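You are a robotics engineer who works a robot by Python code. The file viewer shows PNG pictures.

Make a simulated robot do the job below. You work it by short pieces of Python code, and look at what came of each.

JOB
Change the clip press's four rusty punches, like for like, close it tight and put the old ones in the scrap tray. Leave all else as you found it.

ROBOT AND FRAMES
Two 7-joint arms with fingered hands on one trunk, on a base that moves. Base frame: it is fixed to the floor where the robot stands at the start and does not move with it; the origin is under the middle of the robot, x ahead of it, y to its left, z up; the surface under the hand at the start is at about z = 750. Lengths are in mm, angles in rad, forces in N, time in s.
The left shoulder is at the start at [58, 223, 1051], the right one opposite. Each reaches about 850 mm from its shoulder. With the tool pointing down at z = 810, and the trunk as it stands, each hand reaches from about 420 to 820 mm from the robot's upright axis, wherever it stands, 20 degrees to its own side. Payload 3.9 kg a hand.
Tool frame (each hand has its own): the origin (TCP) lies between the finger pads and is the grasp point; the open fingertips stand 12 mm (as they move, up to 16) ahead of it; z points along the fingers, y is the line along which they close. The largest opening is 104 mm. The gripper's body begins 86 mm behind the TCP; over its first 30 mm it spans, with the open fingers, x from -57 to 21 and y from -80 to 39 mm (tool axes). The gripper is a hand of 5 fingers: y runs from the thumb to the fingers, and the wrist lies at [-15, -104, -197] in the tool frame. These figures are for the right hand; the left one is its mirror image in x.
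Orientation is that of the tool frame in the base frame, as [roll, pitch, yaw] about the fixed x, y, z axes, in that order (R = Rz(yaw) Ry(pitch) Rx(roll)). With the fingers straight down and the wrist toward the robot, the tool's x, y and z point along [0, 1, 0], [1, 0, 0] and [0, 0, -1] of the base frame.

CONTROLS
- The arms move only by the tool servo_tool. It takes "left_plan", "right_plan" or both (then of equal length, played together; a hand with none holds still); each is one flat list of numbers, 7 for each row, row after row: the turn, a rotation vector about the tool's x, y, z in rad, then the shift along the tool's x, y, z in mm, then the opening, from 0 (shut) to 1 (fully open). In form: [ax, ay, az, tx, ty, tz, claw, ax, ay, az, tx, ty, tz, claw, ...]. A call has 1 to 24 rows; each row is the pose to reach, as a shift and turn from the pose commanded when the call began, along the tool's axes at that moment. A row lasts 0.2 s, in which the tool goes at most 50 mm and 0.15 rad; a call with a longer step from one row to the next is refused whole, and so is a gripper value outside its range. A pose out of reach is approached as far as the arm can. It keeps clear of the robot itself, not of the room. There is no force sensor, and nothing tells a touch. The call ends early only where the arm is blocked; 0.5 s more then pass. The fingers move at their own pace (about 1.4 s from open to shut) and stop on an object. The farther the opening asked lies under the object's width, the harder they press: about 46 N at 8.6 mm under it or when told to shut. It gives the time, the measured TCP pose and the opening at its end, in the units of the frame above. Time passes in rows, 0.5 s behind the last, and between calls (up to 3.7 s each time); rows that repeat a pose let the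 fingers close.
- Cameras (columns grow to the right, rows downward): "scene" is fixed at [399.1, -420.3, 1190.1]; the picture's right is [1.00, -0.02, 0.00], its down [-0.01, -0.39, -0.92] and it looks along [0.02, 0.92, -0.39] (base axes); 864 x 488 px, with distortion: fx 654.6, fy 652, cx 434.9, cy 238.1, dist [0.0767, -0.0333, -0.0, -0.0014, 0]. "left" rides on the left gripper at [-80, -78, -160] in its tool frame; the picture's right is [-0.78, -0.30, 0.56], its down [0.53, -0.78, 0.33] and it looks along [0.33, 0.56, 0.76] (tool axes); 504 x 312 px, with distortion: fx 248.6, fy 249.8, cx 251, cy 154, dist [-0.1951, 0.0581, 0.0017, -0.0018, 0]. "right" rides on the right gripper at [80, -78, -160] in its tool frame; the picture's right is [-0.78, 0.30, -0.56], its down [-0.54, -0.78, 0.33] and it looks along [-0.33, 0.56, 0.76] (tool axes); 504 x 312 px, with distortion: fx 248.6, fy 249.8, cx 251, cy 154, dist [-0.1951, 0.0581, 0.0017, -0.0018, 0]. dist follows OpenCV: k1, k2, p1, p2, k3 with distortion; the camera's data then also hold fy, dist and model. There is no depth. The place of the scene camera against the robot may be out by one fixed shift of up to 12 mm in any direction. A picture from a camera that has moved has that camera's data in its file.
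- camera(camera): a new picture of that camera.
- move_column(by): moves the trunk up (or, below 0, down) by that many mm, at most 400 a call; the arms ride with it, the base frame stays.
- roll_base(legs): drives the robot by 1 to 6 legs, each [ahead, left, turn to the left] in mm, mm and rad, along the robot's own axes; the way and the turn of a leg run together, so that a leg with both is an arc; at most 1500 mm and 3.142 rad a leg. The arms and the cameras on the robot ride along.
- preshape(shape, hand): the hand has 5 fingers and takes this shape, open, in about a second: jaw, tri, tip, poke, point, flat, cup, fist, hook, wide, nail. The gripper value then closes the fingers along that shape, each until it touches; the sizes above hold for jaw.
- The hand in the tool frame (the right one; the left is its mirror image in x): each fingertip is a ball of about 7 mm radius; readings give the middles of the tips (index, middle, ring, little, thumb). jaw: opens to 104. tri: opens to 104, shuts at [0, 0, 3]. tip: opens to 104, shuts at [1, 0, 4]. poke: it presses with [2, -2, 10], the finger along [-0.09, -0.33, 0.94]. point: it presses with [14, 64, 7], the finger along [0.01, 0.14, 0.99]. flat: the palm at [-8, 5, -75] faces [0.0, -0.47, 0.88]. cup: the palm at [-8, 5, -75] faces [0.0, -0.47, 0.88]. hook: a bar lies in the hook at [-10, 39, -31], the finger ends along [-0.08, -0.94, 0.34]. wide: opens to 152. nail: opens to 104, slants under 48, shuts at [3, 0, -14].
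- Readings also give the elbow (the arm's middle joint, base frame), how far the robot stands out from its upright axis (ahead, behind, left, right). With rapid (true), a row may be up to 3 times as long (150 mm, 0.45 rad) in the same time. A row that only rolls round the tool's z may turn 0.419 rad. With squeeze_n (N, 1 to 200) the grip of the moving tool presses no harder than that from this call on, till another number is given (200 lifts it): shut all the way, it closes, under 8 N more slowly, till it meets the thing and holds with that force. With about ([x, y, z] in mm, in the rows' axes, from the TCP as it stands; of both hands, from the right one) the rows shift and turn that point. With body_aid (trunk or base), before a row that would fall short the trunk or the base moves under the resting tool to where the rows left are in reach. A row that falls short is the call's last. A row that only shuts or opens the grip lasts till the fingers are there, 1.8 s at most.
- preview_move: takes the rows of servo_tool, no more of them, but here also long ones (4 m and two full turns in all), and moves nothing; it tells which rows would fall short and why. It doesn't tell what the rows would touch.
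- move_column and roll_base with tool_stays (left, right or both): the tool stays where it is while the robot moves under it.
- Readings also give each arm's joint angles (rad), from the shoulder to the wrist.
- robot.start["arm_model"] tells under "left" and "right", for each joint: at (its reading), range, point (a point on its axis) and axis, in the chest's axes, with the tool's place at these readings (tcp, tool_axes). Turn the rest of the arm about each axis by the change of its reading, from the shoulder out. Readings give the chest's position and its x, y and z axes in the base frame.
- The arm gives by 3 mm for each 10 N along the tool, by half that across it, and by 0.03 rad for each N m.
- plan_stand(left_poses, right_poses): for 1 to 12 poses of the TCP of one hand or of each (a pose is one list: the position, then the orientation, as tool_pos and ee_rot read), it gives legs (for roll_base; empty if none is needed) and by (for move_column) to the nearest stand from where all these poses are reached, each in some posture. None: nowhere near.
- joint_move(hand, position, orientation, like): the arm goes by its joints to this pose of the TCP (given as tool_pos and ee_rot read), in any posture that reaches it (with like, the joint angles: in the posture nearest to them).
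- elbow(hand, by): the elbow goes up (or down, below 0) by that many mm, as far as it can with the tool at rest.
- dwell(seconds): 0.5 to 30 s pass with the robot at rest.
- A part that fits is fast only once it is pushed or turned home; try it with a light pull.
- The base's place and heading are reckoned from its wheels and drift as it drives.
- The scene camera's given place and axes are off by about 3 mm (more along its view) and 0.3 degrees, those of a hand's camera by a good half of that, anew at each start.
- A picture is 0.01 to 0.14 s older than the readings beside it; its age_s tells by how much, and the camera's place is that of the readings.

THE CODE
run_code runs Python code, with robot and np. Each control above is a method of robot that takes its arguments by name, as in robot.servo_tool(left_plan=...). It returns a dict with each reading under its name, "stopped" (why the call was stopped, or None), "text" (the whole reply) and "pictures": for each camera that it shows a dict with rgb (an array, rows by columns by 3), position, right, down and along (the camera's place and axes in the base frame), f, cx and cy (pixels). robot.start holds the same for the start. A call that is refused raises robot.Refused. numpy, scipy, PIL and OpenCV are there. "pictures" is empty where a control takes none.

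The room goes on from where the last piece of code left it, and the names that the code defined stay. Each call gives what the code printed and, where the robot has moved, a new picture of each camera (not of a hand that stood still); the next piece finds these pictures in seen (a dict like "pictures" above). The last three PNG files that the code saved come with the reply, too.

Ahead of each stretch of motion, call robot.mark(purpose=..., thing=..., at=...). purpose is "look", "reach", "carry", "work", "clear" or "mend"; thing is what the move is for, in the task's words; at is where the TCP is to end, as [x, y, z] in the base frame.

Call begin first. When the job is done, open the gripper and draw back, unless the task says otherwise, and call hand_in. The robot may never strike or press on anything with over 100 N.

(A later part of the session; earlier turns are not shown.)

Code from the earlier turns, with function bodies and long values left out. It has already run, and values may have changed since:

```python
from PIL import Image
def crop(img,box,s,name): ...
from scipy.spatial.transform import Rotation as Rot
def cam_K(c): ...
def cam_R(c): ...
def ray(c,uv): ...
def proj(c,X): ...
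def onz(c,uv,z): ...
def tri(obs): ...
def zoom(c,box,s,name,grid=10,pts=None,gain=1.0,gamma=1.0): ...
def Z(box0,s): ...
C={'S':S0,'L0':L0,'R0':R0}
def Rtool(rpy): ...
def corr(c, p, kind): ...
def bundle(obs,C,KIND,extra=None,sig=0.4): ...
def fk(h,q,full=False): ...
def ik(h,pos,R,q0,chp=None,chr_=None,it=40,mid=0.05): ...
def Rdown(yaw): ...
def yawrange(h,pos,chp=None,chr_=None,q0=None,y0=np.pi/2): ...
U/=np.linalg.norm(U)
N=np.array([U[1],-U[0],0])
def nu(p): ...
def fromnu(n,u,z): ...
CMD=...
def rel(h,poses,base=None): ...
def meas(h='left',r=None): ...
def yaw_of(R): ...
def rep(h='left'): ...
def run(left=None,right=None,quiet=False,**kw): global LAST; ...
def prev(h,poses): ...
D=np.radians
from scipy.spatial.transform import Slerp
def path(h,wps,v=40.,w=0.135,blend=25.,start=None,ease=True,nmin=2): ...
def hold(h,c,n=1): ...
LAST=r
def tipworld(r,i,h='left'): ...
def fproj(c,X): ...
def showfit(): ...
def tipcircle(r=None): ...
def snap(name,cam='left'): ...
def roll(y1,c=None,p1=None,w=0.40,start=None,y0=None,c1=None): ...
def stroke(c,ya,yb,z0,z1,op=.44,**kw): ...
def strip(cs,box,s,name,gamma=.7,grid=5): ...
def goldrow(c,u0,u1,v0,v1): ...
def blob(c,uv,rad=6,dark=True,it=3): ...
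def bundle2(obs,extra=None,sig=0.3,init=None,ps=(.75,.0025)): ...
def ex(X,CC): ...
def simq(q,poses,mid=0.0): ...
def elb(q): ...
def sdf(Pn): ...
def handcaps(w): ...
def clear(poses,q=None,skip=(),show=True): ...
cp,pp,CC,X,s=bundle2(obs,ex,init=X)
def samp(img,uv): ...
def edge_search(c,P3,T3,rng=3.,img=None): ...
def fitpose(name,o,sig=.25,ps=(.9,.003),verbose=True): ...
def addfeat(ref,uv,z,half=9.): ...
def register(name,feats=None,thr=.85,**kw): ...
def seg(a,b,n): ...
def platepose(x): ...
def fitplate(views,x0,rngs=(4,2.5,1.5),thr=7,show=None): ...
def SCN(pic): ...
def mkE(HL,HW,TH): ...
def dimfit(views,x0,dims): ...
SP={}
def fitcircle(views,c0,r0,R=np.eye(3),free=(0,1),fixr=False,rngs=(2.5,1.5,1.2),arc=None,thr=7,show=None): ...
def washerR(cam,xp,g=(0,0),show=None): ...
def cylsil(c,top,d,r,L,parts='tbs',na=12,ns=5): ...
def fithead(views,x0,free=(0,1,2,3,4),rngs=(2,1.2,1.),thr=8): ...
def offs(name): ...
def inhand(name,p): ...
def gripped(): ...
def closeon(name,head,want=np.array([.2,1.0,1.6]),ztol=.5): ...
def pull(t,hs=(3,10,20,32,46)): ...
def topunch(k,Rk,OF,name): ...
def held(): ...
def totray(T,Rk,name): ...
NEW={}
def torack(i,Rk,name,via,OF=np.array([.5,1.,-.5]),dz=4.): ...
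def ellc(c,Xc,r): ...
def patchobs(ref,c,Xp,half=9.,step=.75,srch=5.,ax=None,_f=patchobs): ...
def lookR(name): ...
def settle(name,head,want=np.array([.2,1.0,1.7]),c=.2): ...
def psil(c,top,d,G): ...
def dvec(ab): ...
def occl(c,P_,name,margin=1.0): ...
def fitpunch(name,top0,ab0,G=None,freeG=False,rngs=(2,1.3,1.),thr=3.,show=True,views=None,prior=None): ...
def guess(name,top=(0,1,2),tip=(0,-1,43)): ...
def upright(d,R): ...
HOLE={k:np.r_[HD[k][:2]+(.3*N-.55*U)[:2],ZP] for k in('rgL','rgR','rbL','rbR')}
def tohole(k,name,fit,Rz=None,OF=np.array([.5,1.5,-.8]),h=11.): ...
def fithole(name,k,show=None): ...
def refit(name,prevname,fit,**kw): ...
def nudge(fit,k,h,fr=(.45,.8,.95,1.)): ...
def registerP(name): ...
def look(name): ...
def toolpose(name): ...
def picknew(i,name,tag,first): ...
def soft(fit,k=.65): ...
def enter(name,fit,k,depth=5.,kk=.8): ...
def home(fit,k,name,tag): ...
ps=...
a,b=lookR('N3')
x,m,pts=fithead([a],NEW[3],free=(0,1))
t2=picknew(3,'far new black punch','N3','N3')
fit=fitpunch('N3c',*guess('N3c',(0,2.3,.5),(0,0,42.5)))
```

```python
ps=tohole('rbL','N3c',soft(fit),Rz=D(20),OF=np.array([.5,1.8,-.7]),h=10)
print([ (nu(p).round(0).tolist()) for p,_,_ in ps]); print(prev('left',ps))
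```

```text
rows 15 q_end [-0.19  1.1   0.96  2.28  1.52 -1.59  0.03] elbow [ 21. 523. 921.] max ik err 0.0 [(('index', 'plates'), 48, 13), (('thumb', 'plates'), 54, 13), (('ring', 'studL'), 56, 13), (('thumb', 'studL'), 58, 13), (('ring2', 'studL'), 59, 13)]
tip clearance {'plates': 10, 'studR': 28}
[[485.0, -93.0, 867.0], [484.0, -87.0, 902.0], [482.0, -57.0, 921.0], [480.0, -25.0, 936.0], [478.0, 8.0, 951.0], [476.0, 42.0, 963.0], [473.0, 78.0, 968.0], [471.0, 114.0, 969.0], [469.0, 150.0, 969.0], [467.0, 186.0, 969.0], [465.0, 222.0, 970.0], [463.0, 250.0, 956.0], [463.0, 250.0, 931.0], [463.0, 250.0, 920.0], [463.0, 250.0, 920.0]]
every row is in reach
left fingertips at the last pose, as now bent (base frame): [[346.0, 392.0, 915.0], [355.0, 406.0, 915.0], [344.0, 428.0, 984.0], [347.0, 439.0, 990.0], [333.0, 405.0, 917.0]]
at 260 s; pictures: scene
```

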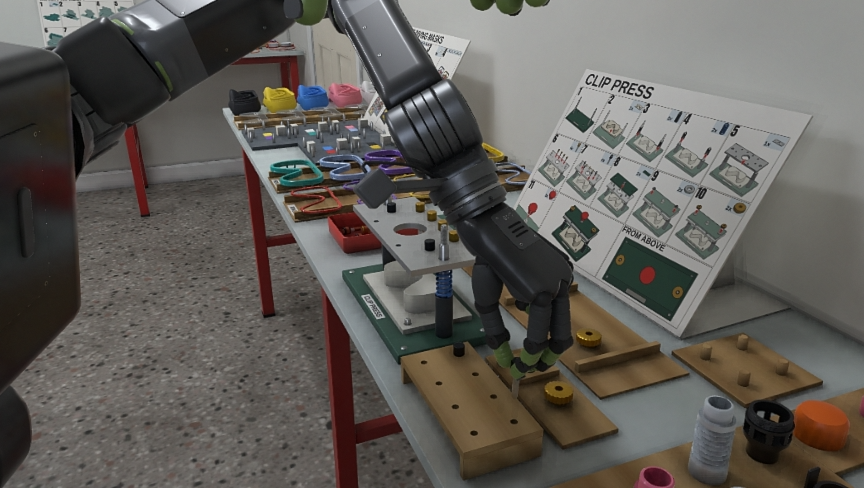

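```python
run(left=ps); held(); look('N3d'); print(LAST['left_joint angles'])
fit2=refit('N3d','N3c',fit); h=fithole('N3d','rbL')
```

```text
left t 264.0 pos [340.9 402.5 918.9] err [-0.46  1.78 -0.94] roterr(mrad) [-2. -0. -3.] yaw 69.8 w 6.6 stop None
tips [[-9.5, 7.3, 3.9], [9.2, 10.9, 2.4], [-0.2, -8.8, 2.0]] gap 17.9
N3d n 19 median px 0.16 max 1.04 tool [340.48 404.62 918.77]
  offset from command [-0.88  3.9  -1.07]
[-0.311, 1.129, 1.035, 2.276, 1.546, -1.534, 0.028]
expected tip [342.86 404.47 877.03] lean [-0.87 -0.26]
N3d top in tool [ 1.3   2.55 -1.08] tip in tool [ 1.31  0.9  40.89] lean deg [-0.56  0.54] tip [342.88 405.37 877.93] sd [0.14 0.13 0.16] G [ 3. 42.] n [np.int64(30), np.int64(30)] mad 0.14
hole rbL [343.61 402.55 867.4 ] moved [-0.61  0.05  0.  ] mad 0.32 95
at 264 s; pictures: scene, left, fit.png
```

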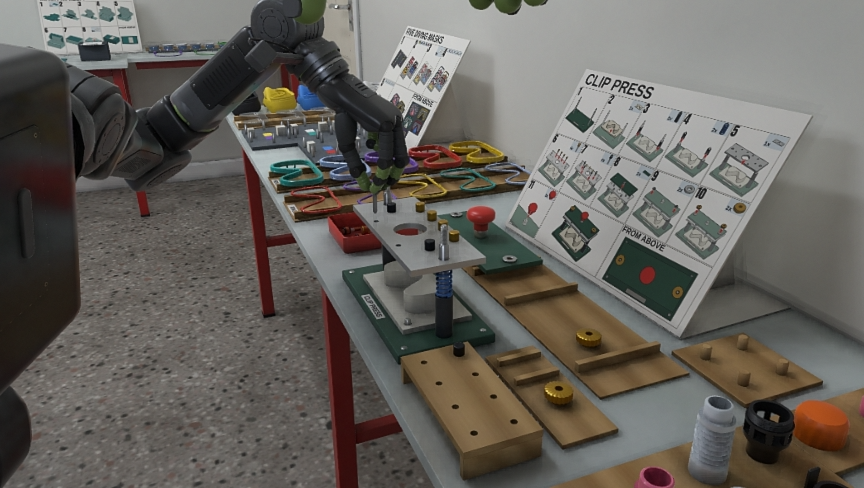

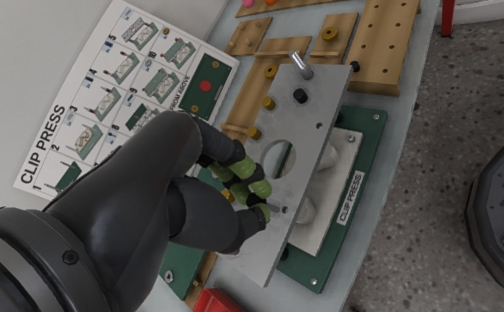

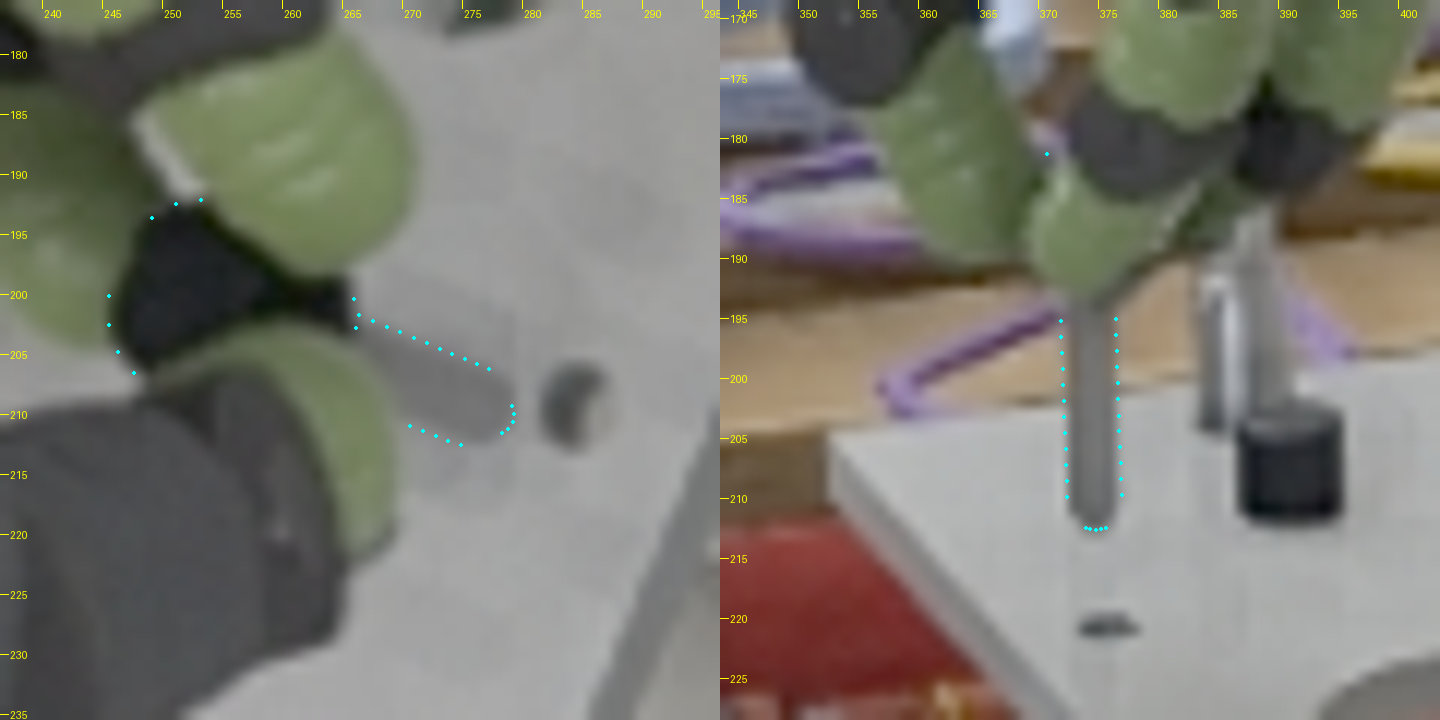

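```python
a,b=CC['N3d'],SCN(SP['N3d'])
th=np.linspace(0,2*np.pi,24)
ims=[]
for c in (a,b):
    u=fproj(c,HOLE['rbL'])[0].astype(int)
    P=HOLE['rbL']+3.5*np.c_[np.cos(th),np.sin(th),0*th]
    zoom(c,(u[0]-10,u[1]-10,u[0]+10,u[1]+10),36,'_t.png',pts=fproj(c,P),gamma=.8,grid=2); ims.append(Image.open('_t.png').copy())
W=Image.new('RGB',(1440,720)); [W.paste(im,(720*i,0)) for i,im in enumerate(ims)]; W.save('h.png')
import os; os.remove('_t.png')
for v in ([a],[b]):
    print(fitcircle(v,HOLE['rbL'],3.5,fixr=True,rngs=(1.5,1.,.8),thr=10))
print(fitcircle([a],HOLE['rbR'],3.5,fixr=True,rngs=(1.5,1.,.8),thr=10),HOLE['rbR'])
```

```text
(array([343.62, 402.64, 867.4 ,   3.5 ]), np.float64(0.10401980121028524), 48)
(array([344.22, 400.89, 867.4 ,   3.5 ]), np.float64(0.07598753667342537), 48)
(array([375.2 , 319.94, 867.4 ,   3.5 ]), np.float64(0.16025043209716738), 38) [376.05 319.9  867.4 ]
at 264 s; pictures: h.png
```

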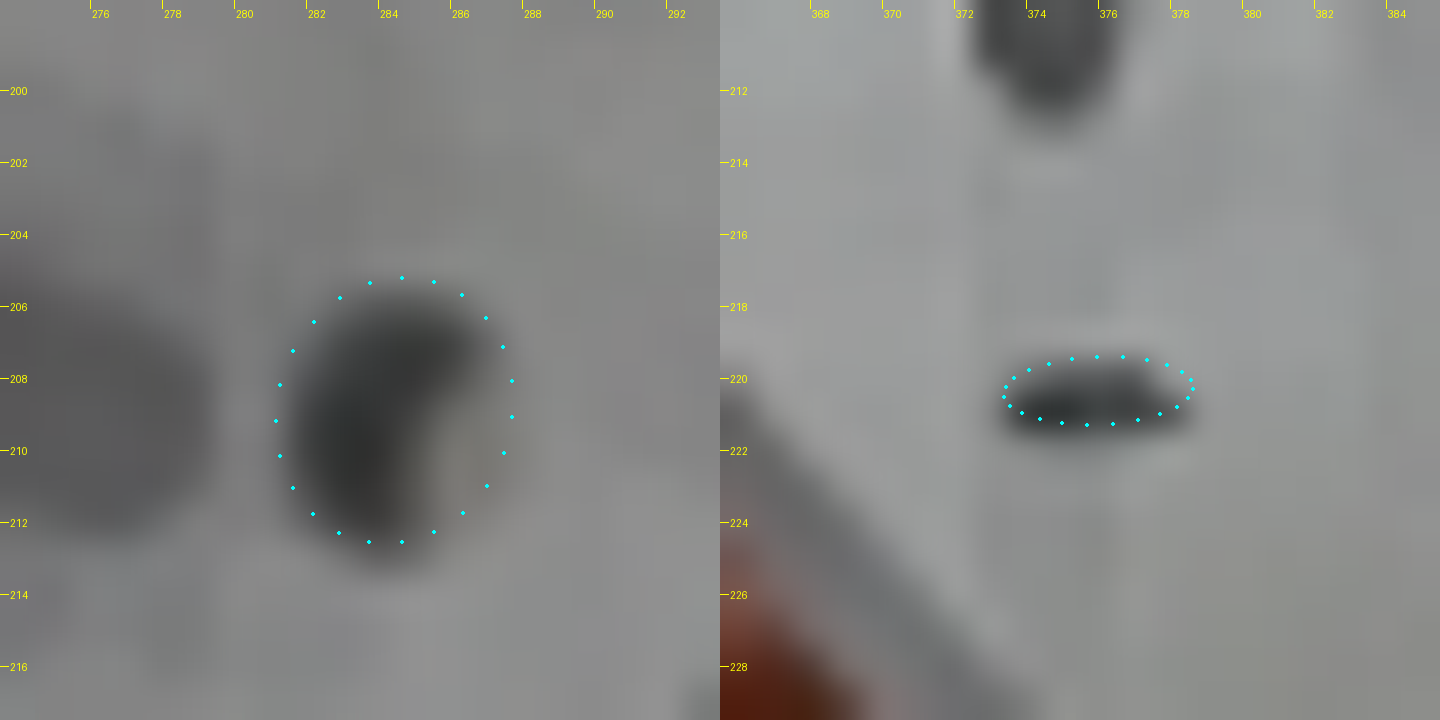

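```python
x_,m,n=fitcircle([a,b],HOLE['rbL'],3.5,free=(0,1,2),fixr=True,rngs=(1.5,1.,.8),thr=10); print(x_,m,n)
x2,m,n=fitcircle([a,b],HOLE['rbR'],3.5,free=(0,1,2),fixr=True,rngs=(1.5,1.,.8),thr=10); print(x2,m,n)
print(a['position'], fit2[2])
for nm in ['N2f']:
    aa,bb=CC[nm],SCN(SP[nm])
    print(fitcircle([aa,bb],HOLE['rbR'],3.5,free=(0,1,2),fixr=True,rngs=(1.5,1.,.8),thr=10))
```

```text
[344.02 402.82 866.64   3.5 ] 0.09823800264686168 96
[375.69 319.83 866.68   3.5 ] 0.14762616752371518 86
[ 237.17  355.23 1076.41] [342.88 405.37 877.93]
(array([375.96, 320.03, 866.65,   3.5 ]), np.float64(0.08980919557120051), 96)
at 264 s; pictures: none, as the robot has not moved
```

```python
HOLE['rbL']=np.array([344.02,402.82,867.0]); HOLE['rbR']=np.array([375.85,319.95,867.0])
robot.mark(purpose='work',thing='far new black punch',at=(CMD['left'][0]+[1,-2.5,-39]).round(1).tolist())
def above(name,fit,k,h1=3.,kk=.8):
    tp,tR=toolpose(name); tipt=tR.T@(fit[2]-tp); p0,R0_=CMD['left']; R1=upright(soft(fit,kk)[1],R0_)
    tip0=p0+R0_@tipt; e=HOLE[k]-fit[2]; h=-e[2]; sl=Slerp([0,1],Rot.from_matrix([R0_,R1])); ps=[]
    for f,g in((.5,.3),(.9,.65),(1,.9),(1,1)):
        R=sl(f).as_matrix(); tip=tip0+np.r_[e[:2]*f,(h1-h)*g]; ps.append((tip-R@tipt,R,0.))
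    run(left=ps); held()
above('N3d',fit2,'rbL',h1=4.); a,b=look('N3e'); fit3=refit('N3e','N3d',fit2); print('tip-hole',fit3[2]-HOLE['rbL'])
```

```text
left t 265.1 pos [343.3 400.5 912.5] err [ 1.12  2.02 -0.4 ] roterr(mrad) [ 4.  0. -1.] yaw 70.0 w 6.6 stop None
tips [[-9.5, 7.3, 3.9], [9.2, 10.9, 2.4], [-0.2, -8.8, 2.0]] gap 17.9
numpy/_core/fromnumeric.py:3860: RuntimeWarning: Mean of empty slice.
  return _methods._mean(a, axis=axis, dtype=dtype,
numpy/_core/_methods.py:144: RuntimeWarning: invalid value encountered in scalar divide
  ret = ret.dtype.type(ret / rcount)
N3e n 17 median px 0.15 max 0.88 tool [342.63 400.93 912.05]
  offset from command [ 0.45  2.45 -0.85]
expected tip [345.23 401.58 871.21] lean [-0.28  0.4 ]
N3e top in tool [ 1.23  2.57 -1.16] tip in tool [ 1.21  0.84 40.8 ] lean deg [-0.39  0.4 ] tip [345.14 401.51 871.31] sd [0.11 0.14 0.17] G [ 3. 42.] n [np.int64(30), np.int64(27)] mad 0.11
tip-hole [ 1.12 -1.31  4.31]
at 265 s; pictures: scene, left, fit.png
```

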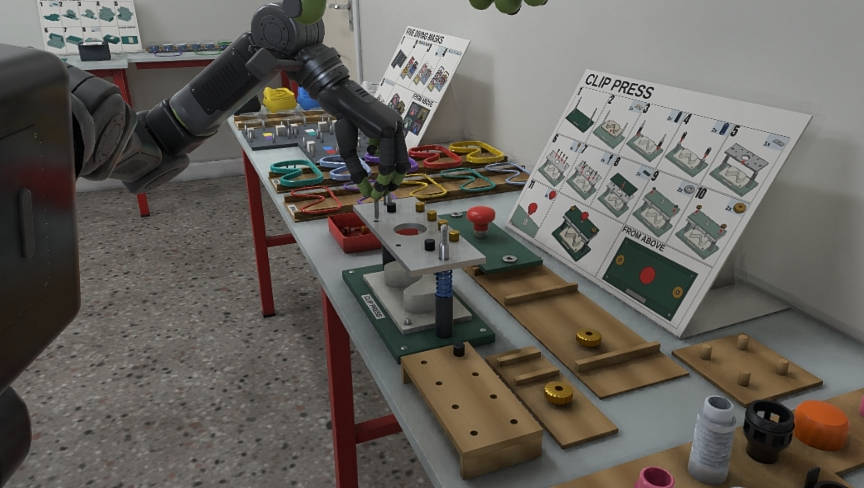

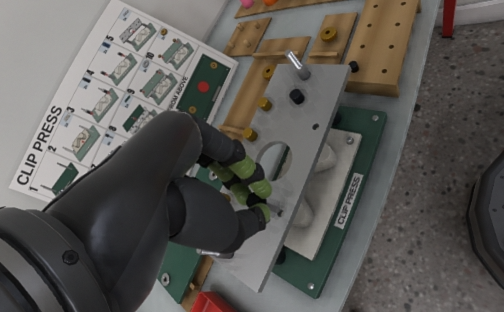

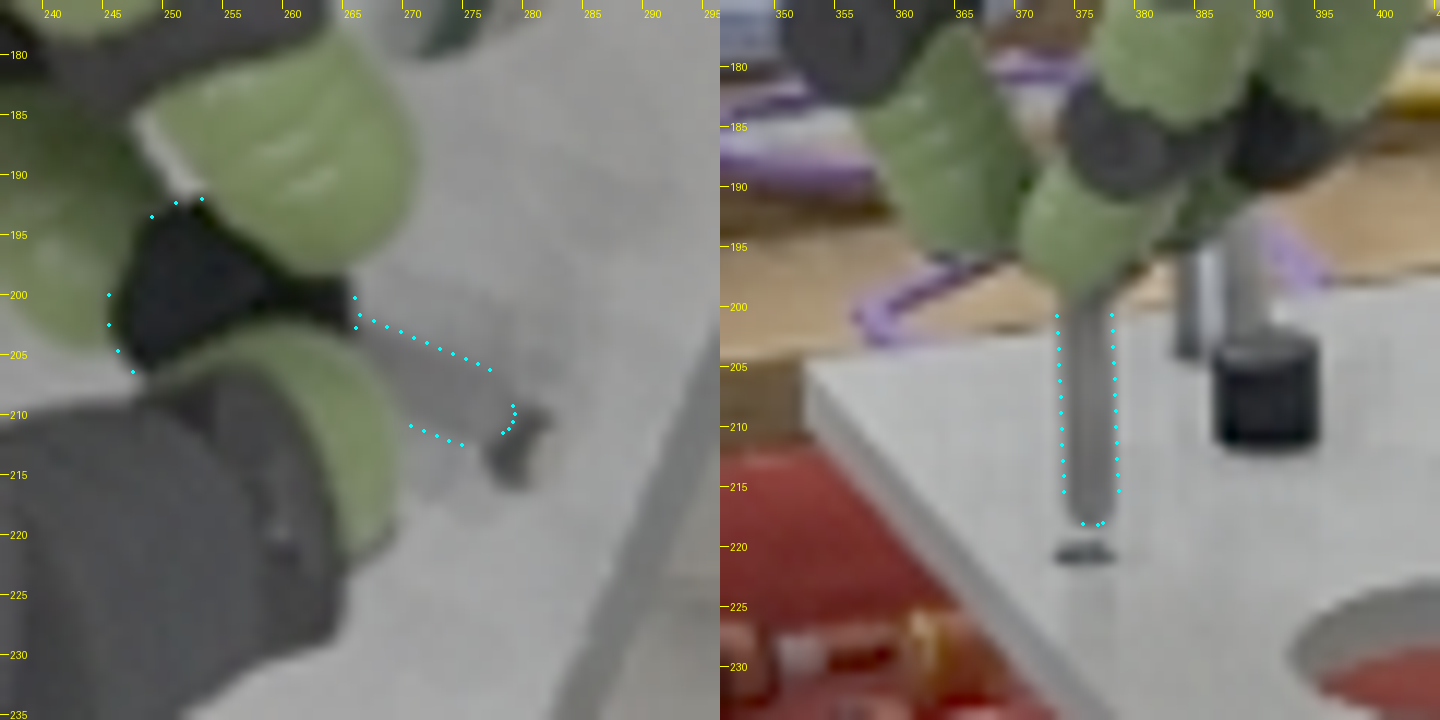

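```python
def enter2(name,fit,k,depth=5.,g=.8):
    p0,R=CMD['left']; e=HOLE[k]-fit[2]; h=-e[2]; ps=[]
    for f,z in((.7,h*.8),(1,h*.5),(1,.8),(1,-1.2),(1,-depth*.62),(1,-depth)):
        ps.append((p0+np.r_[e[:2]*f*g,z-h],R,0.))
    run(left=ps); held()
enter2('N3e',fit3,'rbL'); a,b=look('N3f'); 
tp0,tR0=toolpose('N3e'); tp,tR=toolpose('N3f'); print('rigid tip',tp+tR@tR0.T@(fit3[2]-tp0)-HOLE['rbL'])
fit4=refit('N3f','N3e',fit3); print('tip-hole',fit4[2]-HOLE['rbL'])
```

```text
left t 266.6 pos [342.7 401.8 904.1] err [1.42 2.27 0.51] roterr(mrad) [ 2. -0. -1.] yaw 70.0 w 6.6 stop None
tips [[-9.5, 7.3, 3.9], [9.2, 10.9, 2.4], [-0.2, -8.8, 2.0]] gap 17.9
N3f n 17 median px 0.14 max 0.81 tool [342.55 402.43 903.03]
  offset from command [ 1.28  2.9  -0.56]
rigid tip [ 1.08  0.18 -4.71]
expected tip [345.1  403.   862.29] lean [-0.34  0.39]
N3f top in tool [ 1.16  2.49 -1.31] tip in tool [ 0.91  0.67 40.65] lean deg [-0.57  0.14] tip [344.83 402.78 862.43] sd [0.15 0.16 0.26] G [ 3. 42.] n [np.int64(29), np.int64(24)] mad 0.16
tip-hole [ 0.81 -0.04 -4.57]
at 267 s; pictures: scene, left, fit.png
```

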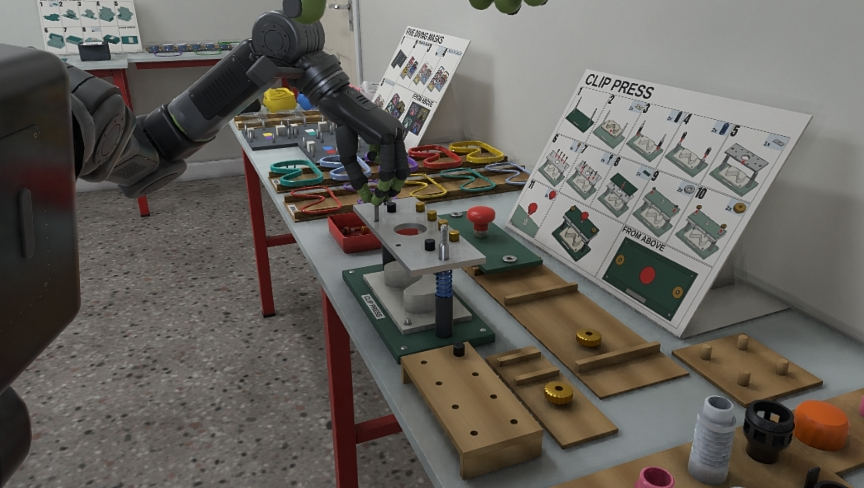

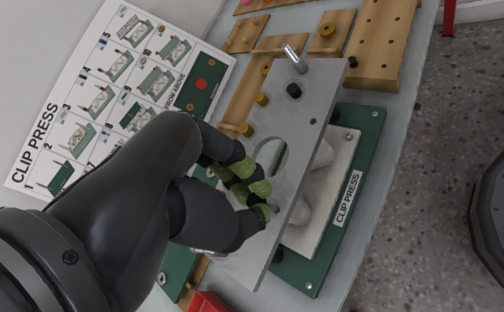

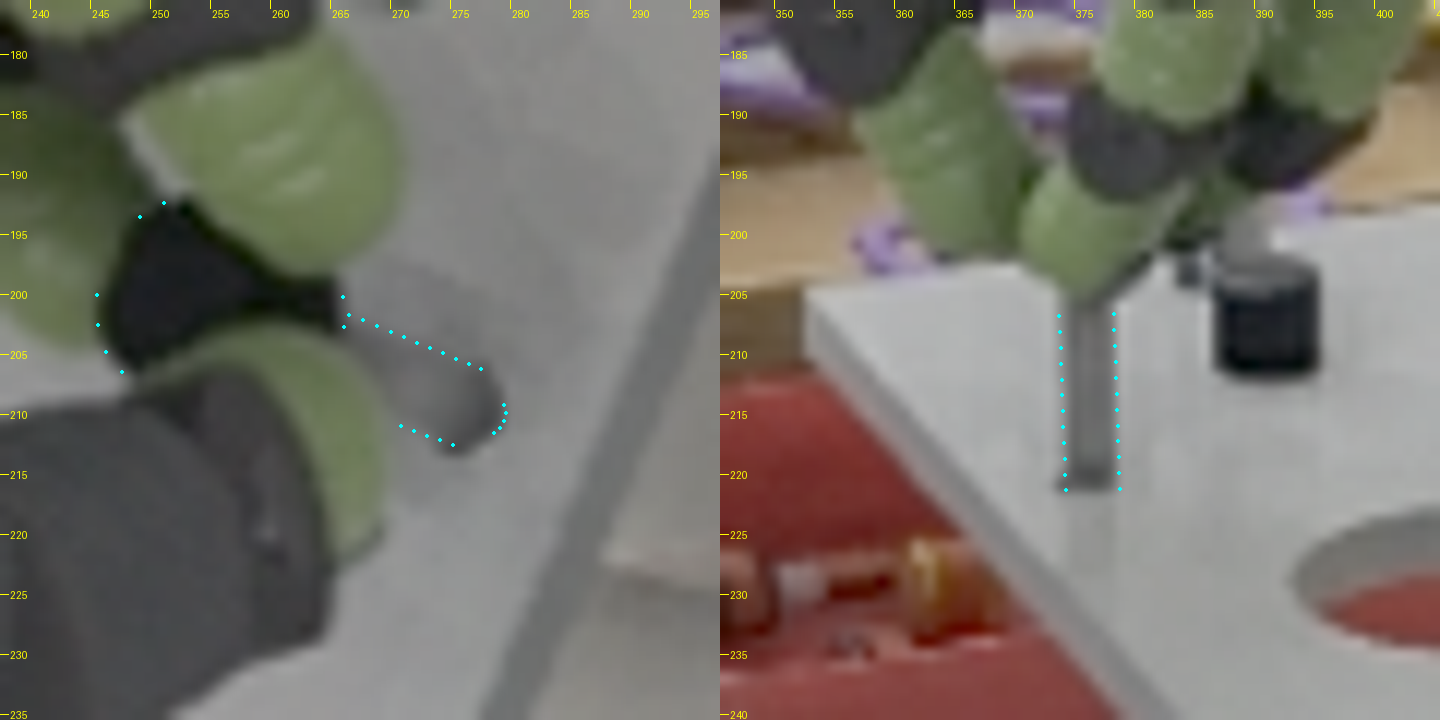

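```python
ok=home(fit4,'rbL','far new black punch','N3g'); print(ok)
```

```text
left t 268.1 pos [339.9 401.6 878.6] err [-0.15  1.93 -0.87] roterr(mrad) [ 3. -1. -1.] yaw 70.0 w 6.6 stop None
left t 269.7 pos [339.5 401.5 878.8] err [-0.55  1.83 -0.67] roterr(mrad) [ 3. -1. -1.] yaw 70.0 w 26.9 stop None
N3g n 16 median px 0.16 max 0.81 tool [339.78 402.2  878.11]
  offset from command [-0.27  2.53 -1.36]
seated head [343.91 403.14 878.05] [344.02 402.82 867.  ] 0.17212567466601567
True
at 270 s; pictures: scene, left, c.png, b.png
```

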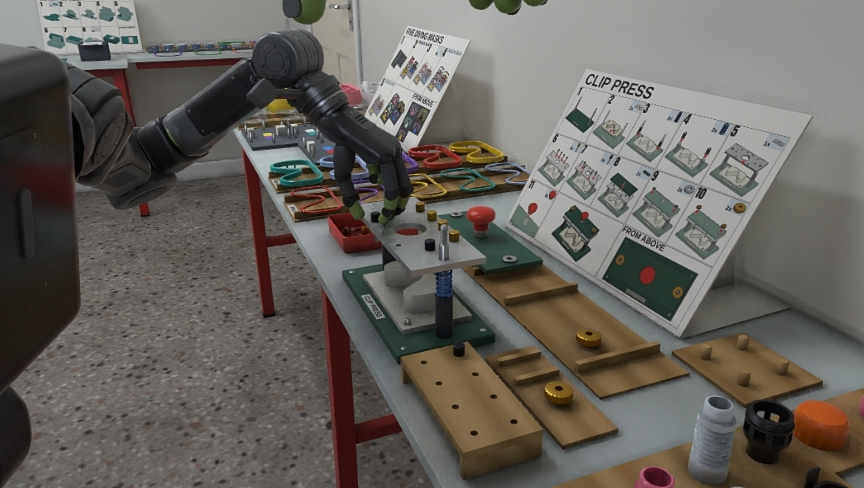

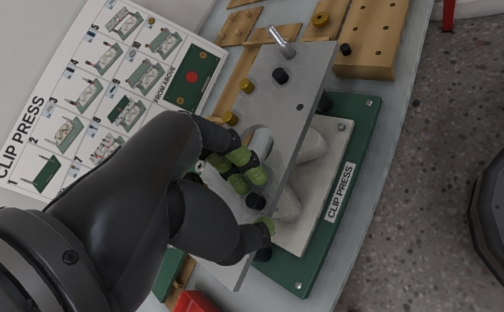

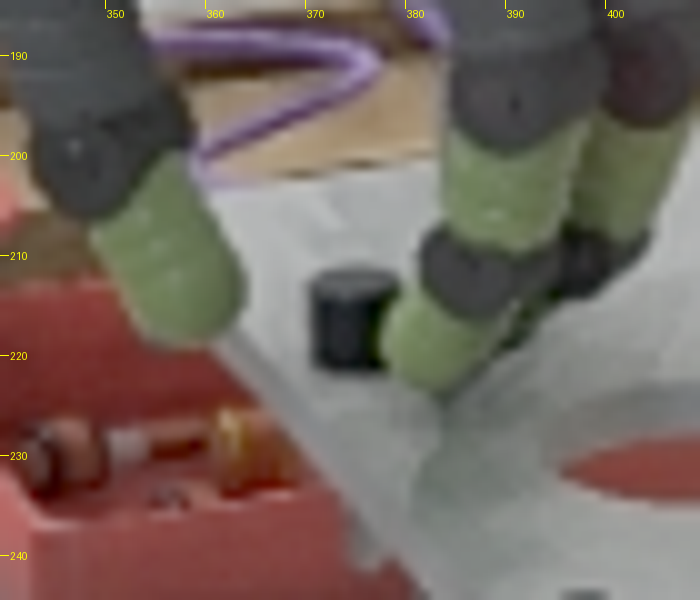

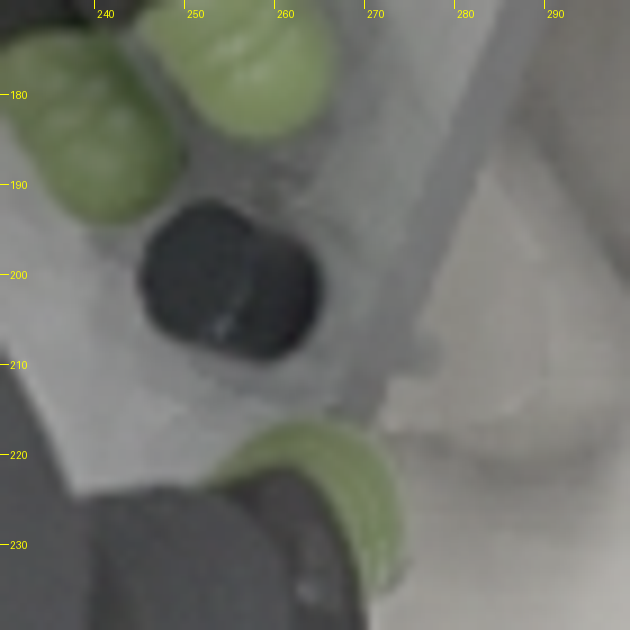

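```python
print(nu(NEW[0][:3]))
p0=CMD['left'][0].copy()
for yw in (60,70,80,90,100):
    print(yw); ps=torack(0,Rdown(D(yw)),'last new black punch',[(p0+[0,0,62],None,.24),(fromnu(472,80,948),Rdown(D((yw+70)/2)),.24)],OF=np.array([.6,1.1,-.7]))
```

```text
[487.76  31.82 793.53]
60
rows 13 q_end [-0.84  2.1   0.69  2.24  0.98 -0.62  0.95] elbow [ 214.  500. 1131.] max ik err 0.0 [(('palm2', 'studR'), 10, 11), (('thumb2', 'plates'), 13, 10), (('adapt', 'studR'), 14, 11), (('ring2', 'plates'), 18, 10), (('thumb', 'plates'), 19, 10)]
70
rows 13 q_end [-0.85  2.13  0.71  2.29  0.85 -0.75  1.25] elbow [ 223.  494. 1135.] max ik err 0.0 [(('palm2', 'studR'), 10, 11), (('ring2', 'plates'), 13, 10), (('thumb2', 'plates'), 18, 10), (('ring2', 'pillR'), 20, 11), (('adapt', 'studR'), 21, 11)]
80
rows 13 q_end [-0.86  2.19  0.71  2.32  0.78 -0.88  1.5 ] elbow [ 237.  482. 1142.] max ik err 0.0 [(('ring2', 'plates'), 9, 10), (('palm2', 'studR'), 10, 11), (('ring2', 'pillR'), 16, 11), (('ring', 'plates'), 16, 10), (('palm2', 'plates'), 18, 11)]
90
rows 13 q_end [-0.86  2.27  0.71  2.33  0.78 -1.01  1.73] elbow [ 253.  466. 1152.] max ik err 0.0 [(('ring2', 'plates'), 6, 10), (('ring', 'plates'), 10, 10), (('palm2', 'studR'), 11, 11), (('ring2', 'pillR'), 13, 11), (('palm2', 'plates'), 13, 11)]
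100
rows 14 q_end [-0.86  2.35  0.72  2.33  0.82 -1.12  1.93] elbow [ 270.  447. 1161.] max ik err 0.0 [(('ring2', 'plates'), 4, 11), (('ring', 'plates'), 5, 11), (('palm2', 'plates'), 9, 12), (('ring2', 'pillR'), 11, 12), (('palm2', 'studR'), 11, 12)]
at 270 s; pictures: none, as the robot has not moved
```

```python
ps=torack(0,Rdown(D(69)),'last new black punch',[(p0+[0,0,62],None,.24),(fromnu(470,70,950),Rdown(D(69)),.24)],OF=np.array([.7,1.1,-.7]))
print([nu(p).round(0).tolist() for p,_,_ in ps])
# denser check
dense=[]
for (pa,Ra,ca),(pb,Rb,cb) in zip(ps[:-1],ps[1:]):
    for f in (0,.33,.66): dense.append((pa+(pb-pa)*f,Ra,ca))
clear(dense,skip=('rack',))
run(left=ps); a,b=lookR('N4')
x,m,pts=fithead([a],NEW[0],free=(0,1)); print(x,m,inhand('N4',x[:3])); print(LAST['left_joint angles'])
zoom(C['N4'],(220,150,310,240),9,'b.png',gamma=.6)
```

```text
rows 13 q_end [-0.85  2.13  0.71  2.28  0.86 -0.74  1.22] elbow [ 222.  494. 1134.] max ik err 0.0 [(('palm2', 'studR'), 10, 11), (('ring2', 'plates'), 13, 10), (('thumb2', 'plates'), 18, 10), (('adapt', 'studR'), 20, 11), (('ring2', 'pillR'), 20, 11)]
[[461.0, 250.0, 898.0], [462.0, 243.0, 935.0], [463.0, 207.0, 943.0], [465.0, 169.0, 945.0], [467.0, 131.0, 947.0], [469.0, 93.0, 949.0], [475.0, 58.0, 940.0], [485.0, 34.0, 913.0], [486.0, 32.0, 876.0], [486.0, 32.0, 838.0], [486.0, 32.0, 811.0], [486.0, 32.0, 800.0], [486.0, 32.0, 800.0]]
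rows 36 q_end [-0.88  2.11  0.75  2.28  0.87 -0.76  1.2 ] elbow [ 220.  497. 1127.] max ik err 0.0 [(('palm2', 'studR'), 10, 33), (('ring2', 'plates'), 13, 31), (('thumb2', 'plates'), 18, 29), (('adapt', 'studR'), 20, 33), (('ring2', 'pillR'), 20, 33)]
left t 272.7 pos [441.8 205.9 799.2] err [ 0.13  1.06 -0.53] roterr(mrad) [-1. -3.  3.] yaw 69.2 w 24.4 stop None
N4 n 13 median px 0.09 max 1.75 tool [441.07 206.11 799.61]
  offset from command [-0.61  1.27 -0.13]
[443.66 206.12 793.53   6.25  10.9 ] 0.2052812731245576 [0.93 2.41 6.08]
[-0.883, 2.094, 0.752, 2.295, 0.859, -0.766, 1.194]
at 273 s; pictures: scene, left, b.png
```

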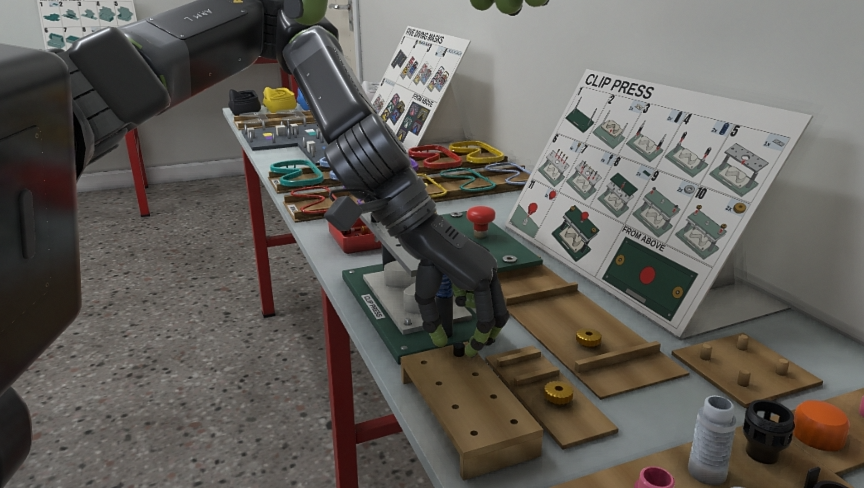

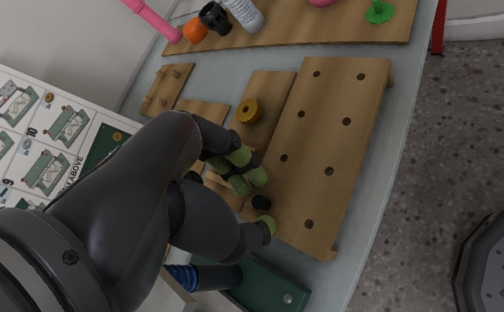

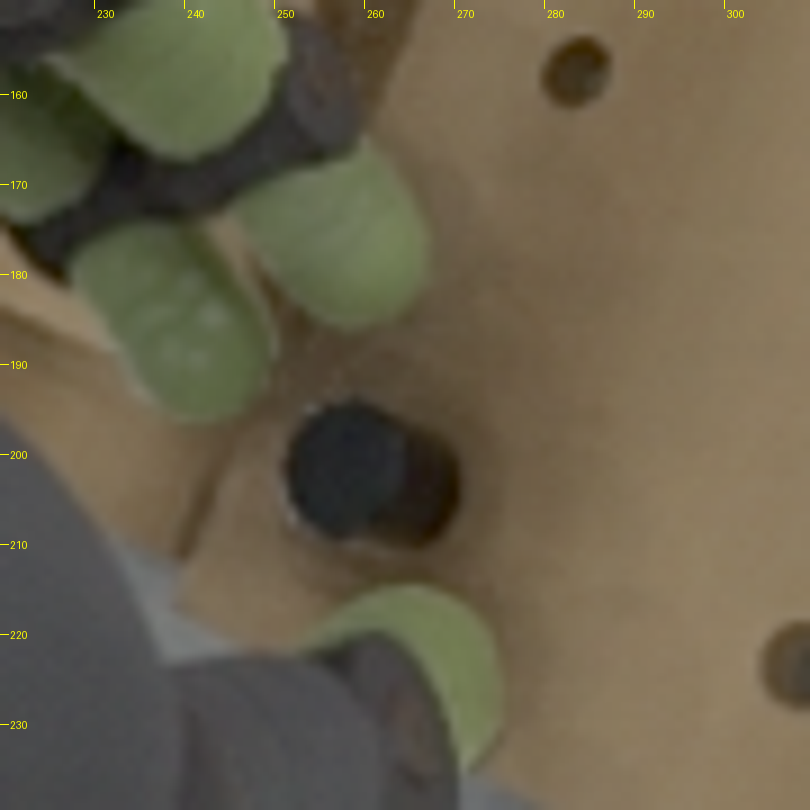

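```python
t2=picknew(0,'last new black punch','N4','N4'); print(t2)
zoom(C['N4b'],(220,150,310,240),9,'b.png',gamma=.6)
```

```text
left t 274.5 pos [442.9 206.  794.3] err [ 0.56  0.85 -0.55] roterr(mrad) [-1. -3.  3.] yaw 69.2 w 21.2 stop None
N4a n 13 median px 0.12 max 1.49 tool [442.84 206.05 794.31]
  offset from command [ 0.51  0.9  -0.55]
head [488.53  31.53 793.53] 0.22
error in tool [-0.18 -0.54 -0.42]
left t 276.1 pos [442.8 206.4 794.2] err [ 0.46  1.25 -0.65] roterr(mrad) [-1. -3.  3.] yaw 69.2 w 4.8 stop None
tips [[-8.7, 8.1, 4.0], [10.1, 8.7, 5.0], [0.0, -10.2, 3.5]] gap 18.6
N4b n 13 median px 0.16 max 1.39 tool [442.68 206.5  794.06]
  offset from command [ 0.34  1.34 -0.79]
gripped at [-0.14  1.68  0.53]
[442.34 205.15 794.85]
at 276 s; pictures: scene, left, b.png
```

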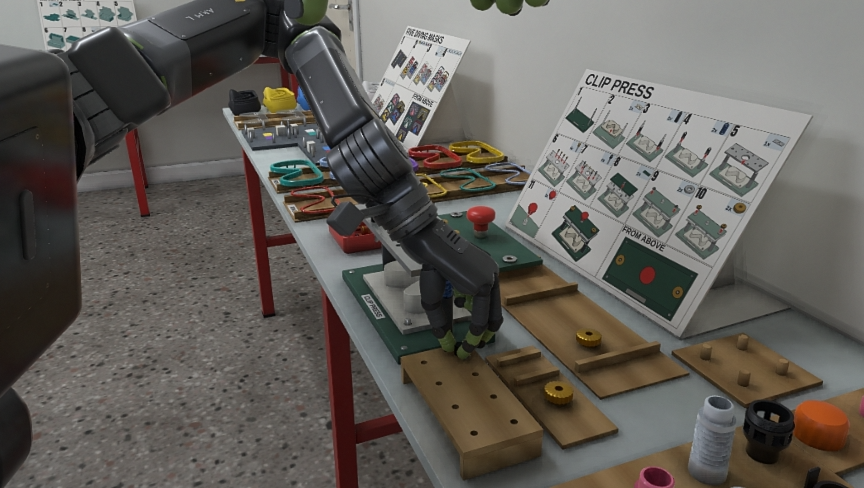

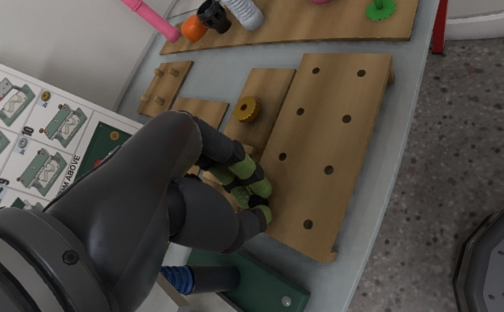

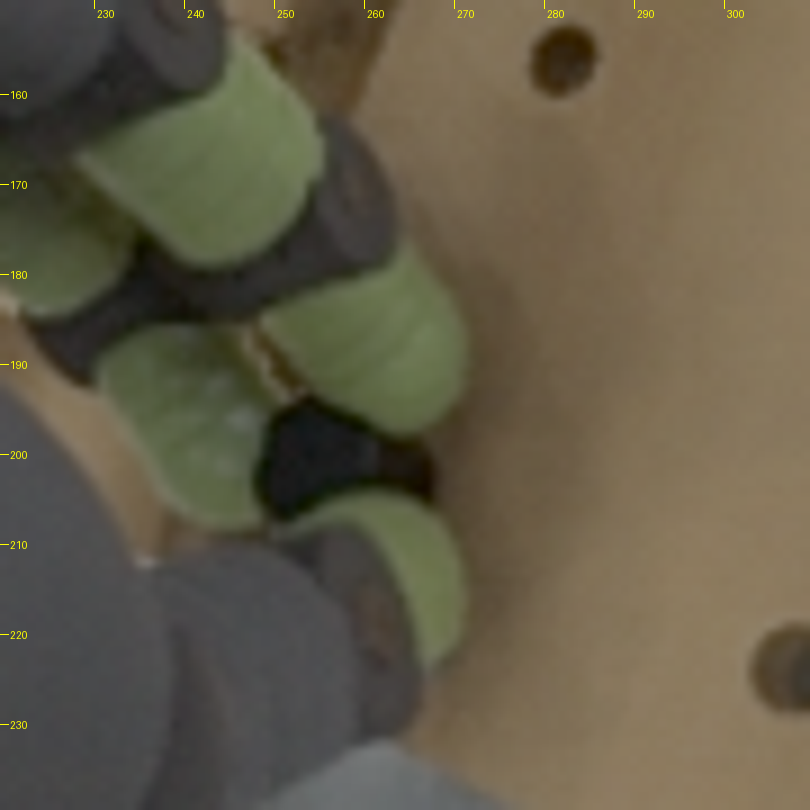

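```python
robot.mark(purpose='carry',thing='last new black punch',at=(HOLE['rbR']+[0,0,13]).round(1).tolist())
pull(t2,(3,10,20,32,46,54)); held(); lookR('N4c')
fit=fitpunch('N4c',*guess('N4c',(0,1.6,.5),(0,0,42.5)))
def tohole4(k,name,fit,OF,h=10.):
    top,d,tip=fit; tp,tR=toolpose(name); tipt=tR.T@(tip-tp); R=upright(d,CMD['left'][1])
    t=HOLE[k]+[0,0,h]-R@tipt-OF; p0=CMD['left'][0]
    ps=path('left',[(np.r_[p0[:2],900]-3*U,None,0),(fromnu(466,50,962),None,0),(t+[0,0,42],R,0),(t+[0,0,10],R,0),(t,R,0)],blend=35,v=34)
    ps+=[ps[-1]]; clear(ps,skip=('rack',))
    tips=np.array([p+R_@tipt for p,R_,c in ps]); Q=np.vstack([a+np.linspace(0,1,8)[:,None]*(b-a) for a,b in zip(tips[:-1],tips[1:])]); sd=sdf(np.c_[Q@N,Q@U,Q[:,2]])
    print('tip clearance',{k:round(v.min()) for k,v in sd.items() if v.min()<40}); return ps
ps=tohole4('rbR','N4c',soft(fit),OF=np.array([.3,2.3,-.8]),h=7); print([nu(p).round(0).tolist() for p,_,_ in ps])
```

```text
left t 277.7 pos [442.1 206.8 848.7] err [-0.24  1.65 -0.15] roterr(mrad) [-1. -3.  3.] yaw 69.2 w 4.6 stop None
tips [[-8.7, 8.1, 4.0], [10.1, 8.7, 5.0], [0.0, -10.2, 3.5]] gap 18.6
N4c n 11 median px 0.10 max 1.75 tool [442.06 206.99 847.25]
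  offset from command [-0.27  1.84 -1.6 ]
N4c top in tool [0.57 1.71 0.02] tip in tool [ 0.21  0.08 41.99] lean deg [-2.05  0.3 ] tip [442.36 207.14 805.26] sd [0.09 0.13 0.18] G [ 3. 42.] n [np.int64(32), np.int64(35)] mad 0.11
rows 11 q_end [-0.17  1.4   0.69  2.38  1.46 -1.3   0.37] elbow [  58.  548. 1005.] max ik err 0.0 [(('ring2', 'studR'), 28, 0), (('thumb', 'plates'), 31, 0), (('index', 'studR'), 31, 9), (('index2', 'studR'), 34, 9), (('mid', 'studR'), 40, 9)]
tip clearance {'plates': 7, 'studR': 31}
[[487.0, 31.0, 864.0], [486.0, 30.0, 894.0], [479.0, 37.0, 923.0], [470.0, 49.0, 949.0], [466.0, 76.0, 961.0], [465.0, 106.0, 960.0], [464.0, 137.0, 959.0], [464.0, 161.0, 947.0], [464.0, 161.0, 926.0], [464.0, 161.0, 917.0], [464.0, 161.0, 917.0]]
at 278 s; pictures: scene, left, fit.png
```

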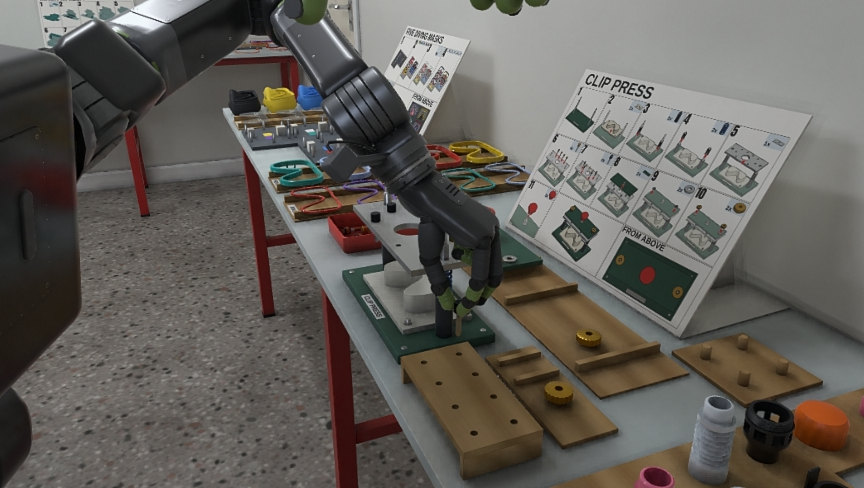

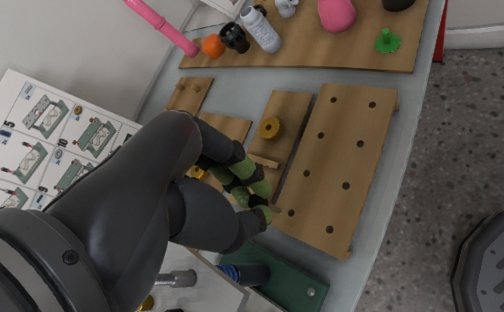

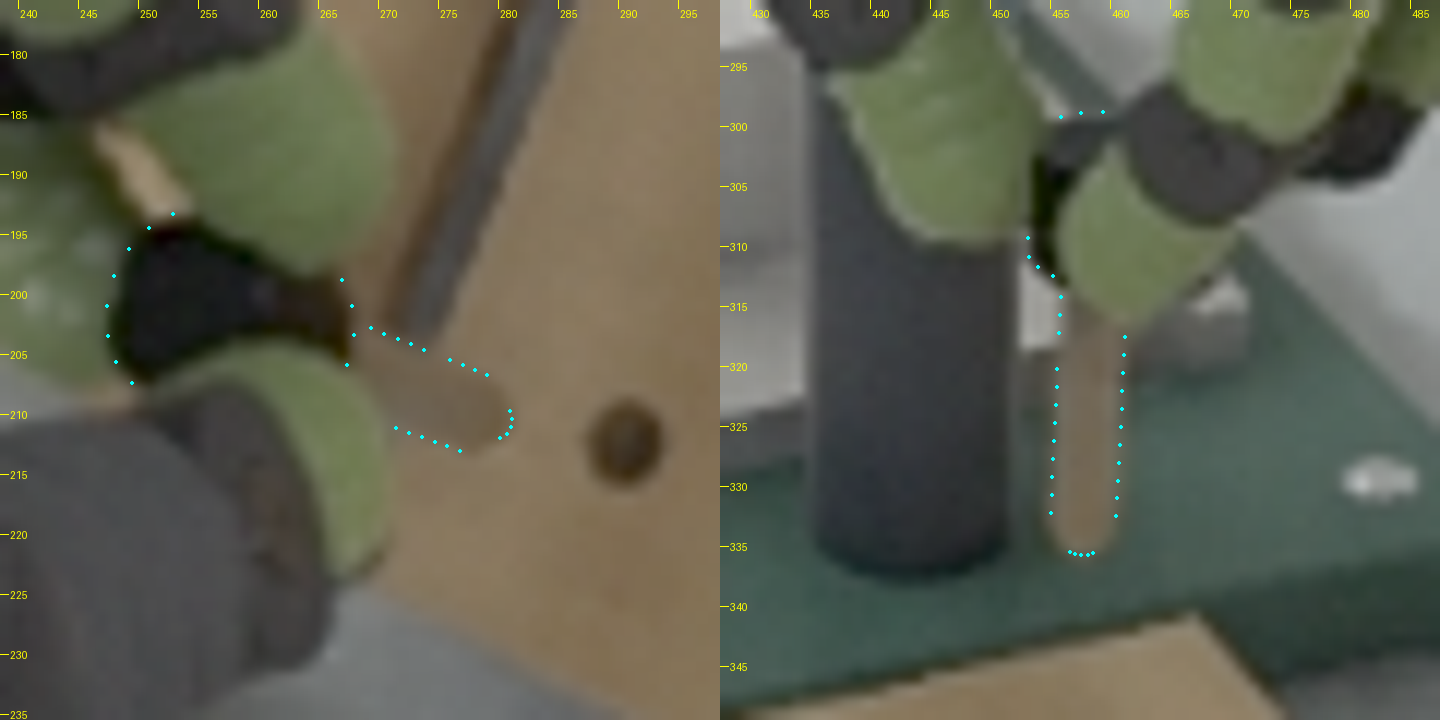

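```python
run(left=ps); held(); a,b=look('N4d'); print(LAST['left_joint angles'])
fit2=refit('N4d','N4c',fit)
x2,m,n=fitcircle([a,b],HOLE['rbR'],3.5,free=(0,1,2),fixr=True,rngs=(1.5,1.,.8),thr=10); print(x2,m,n); print('tip-hole',fit2[2]-HOLE['rbR'])
```

```text
left t 280.7 pos [372.5 318.1 916.4] err [-1.92  0.47 -0.38] roterr(mrad) [1. 5. 2.] yaw 69.1 w 4.6 stop None
tips [[-8.7, 8.1, 4.0], [10.1, 8.7, 5.0], [-0.6, -9.9, 3.3]] gap 18.3
N4d n 13 median px 0.12 max 0.40 tool [372.96 318.39 916.64]
  offset from command [-1.46  0.77 -0.13]
[-0.19, 1.4, 0.71, 2.386, 1.468, -1.306, 0.375]
expected tip [373.87 318.48 874.66] lean [-1.21  0.22]
N4d top in tool [ 0.6   1.45 -0.39] tip in tool [ 0.34 -0.07 41.58] lean deg [-1.03  0.28] tip [373.76 318.65 875.07] sd [0.13 0.12 0.15] G [ 3. 42.] n [np.int64(29), np.int64(33)] mad 0.11
[375.78 319.44 866.88   3.5 ] 0.12914926288625922 77
tip-hole [-2.09 -1.3   8.07]
at 281 s; pictures: scene, left, fit.png
```

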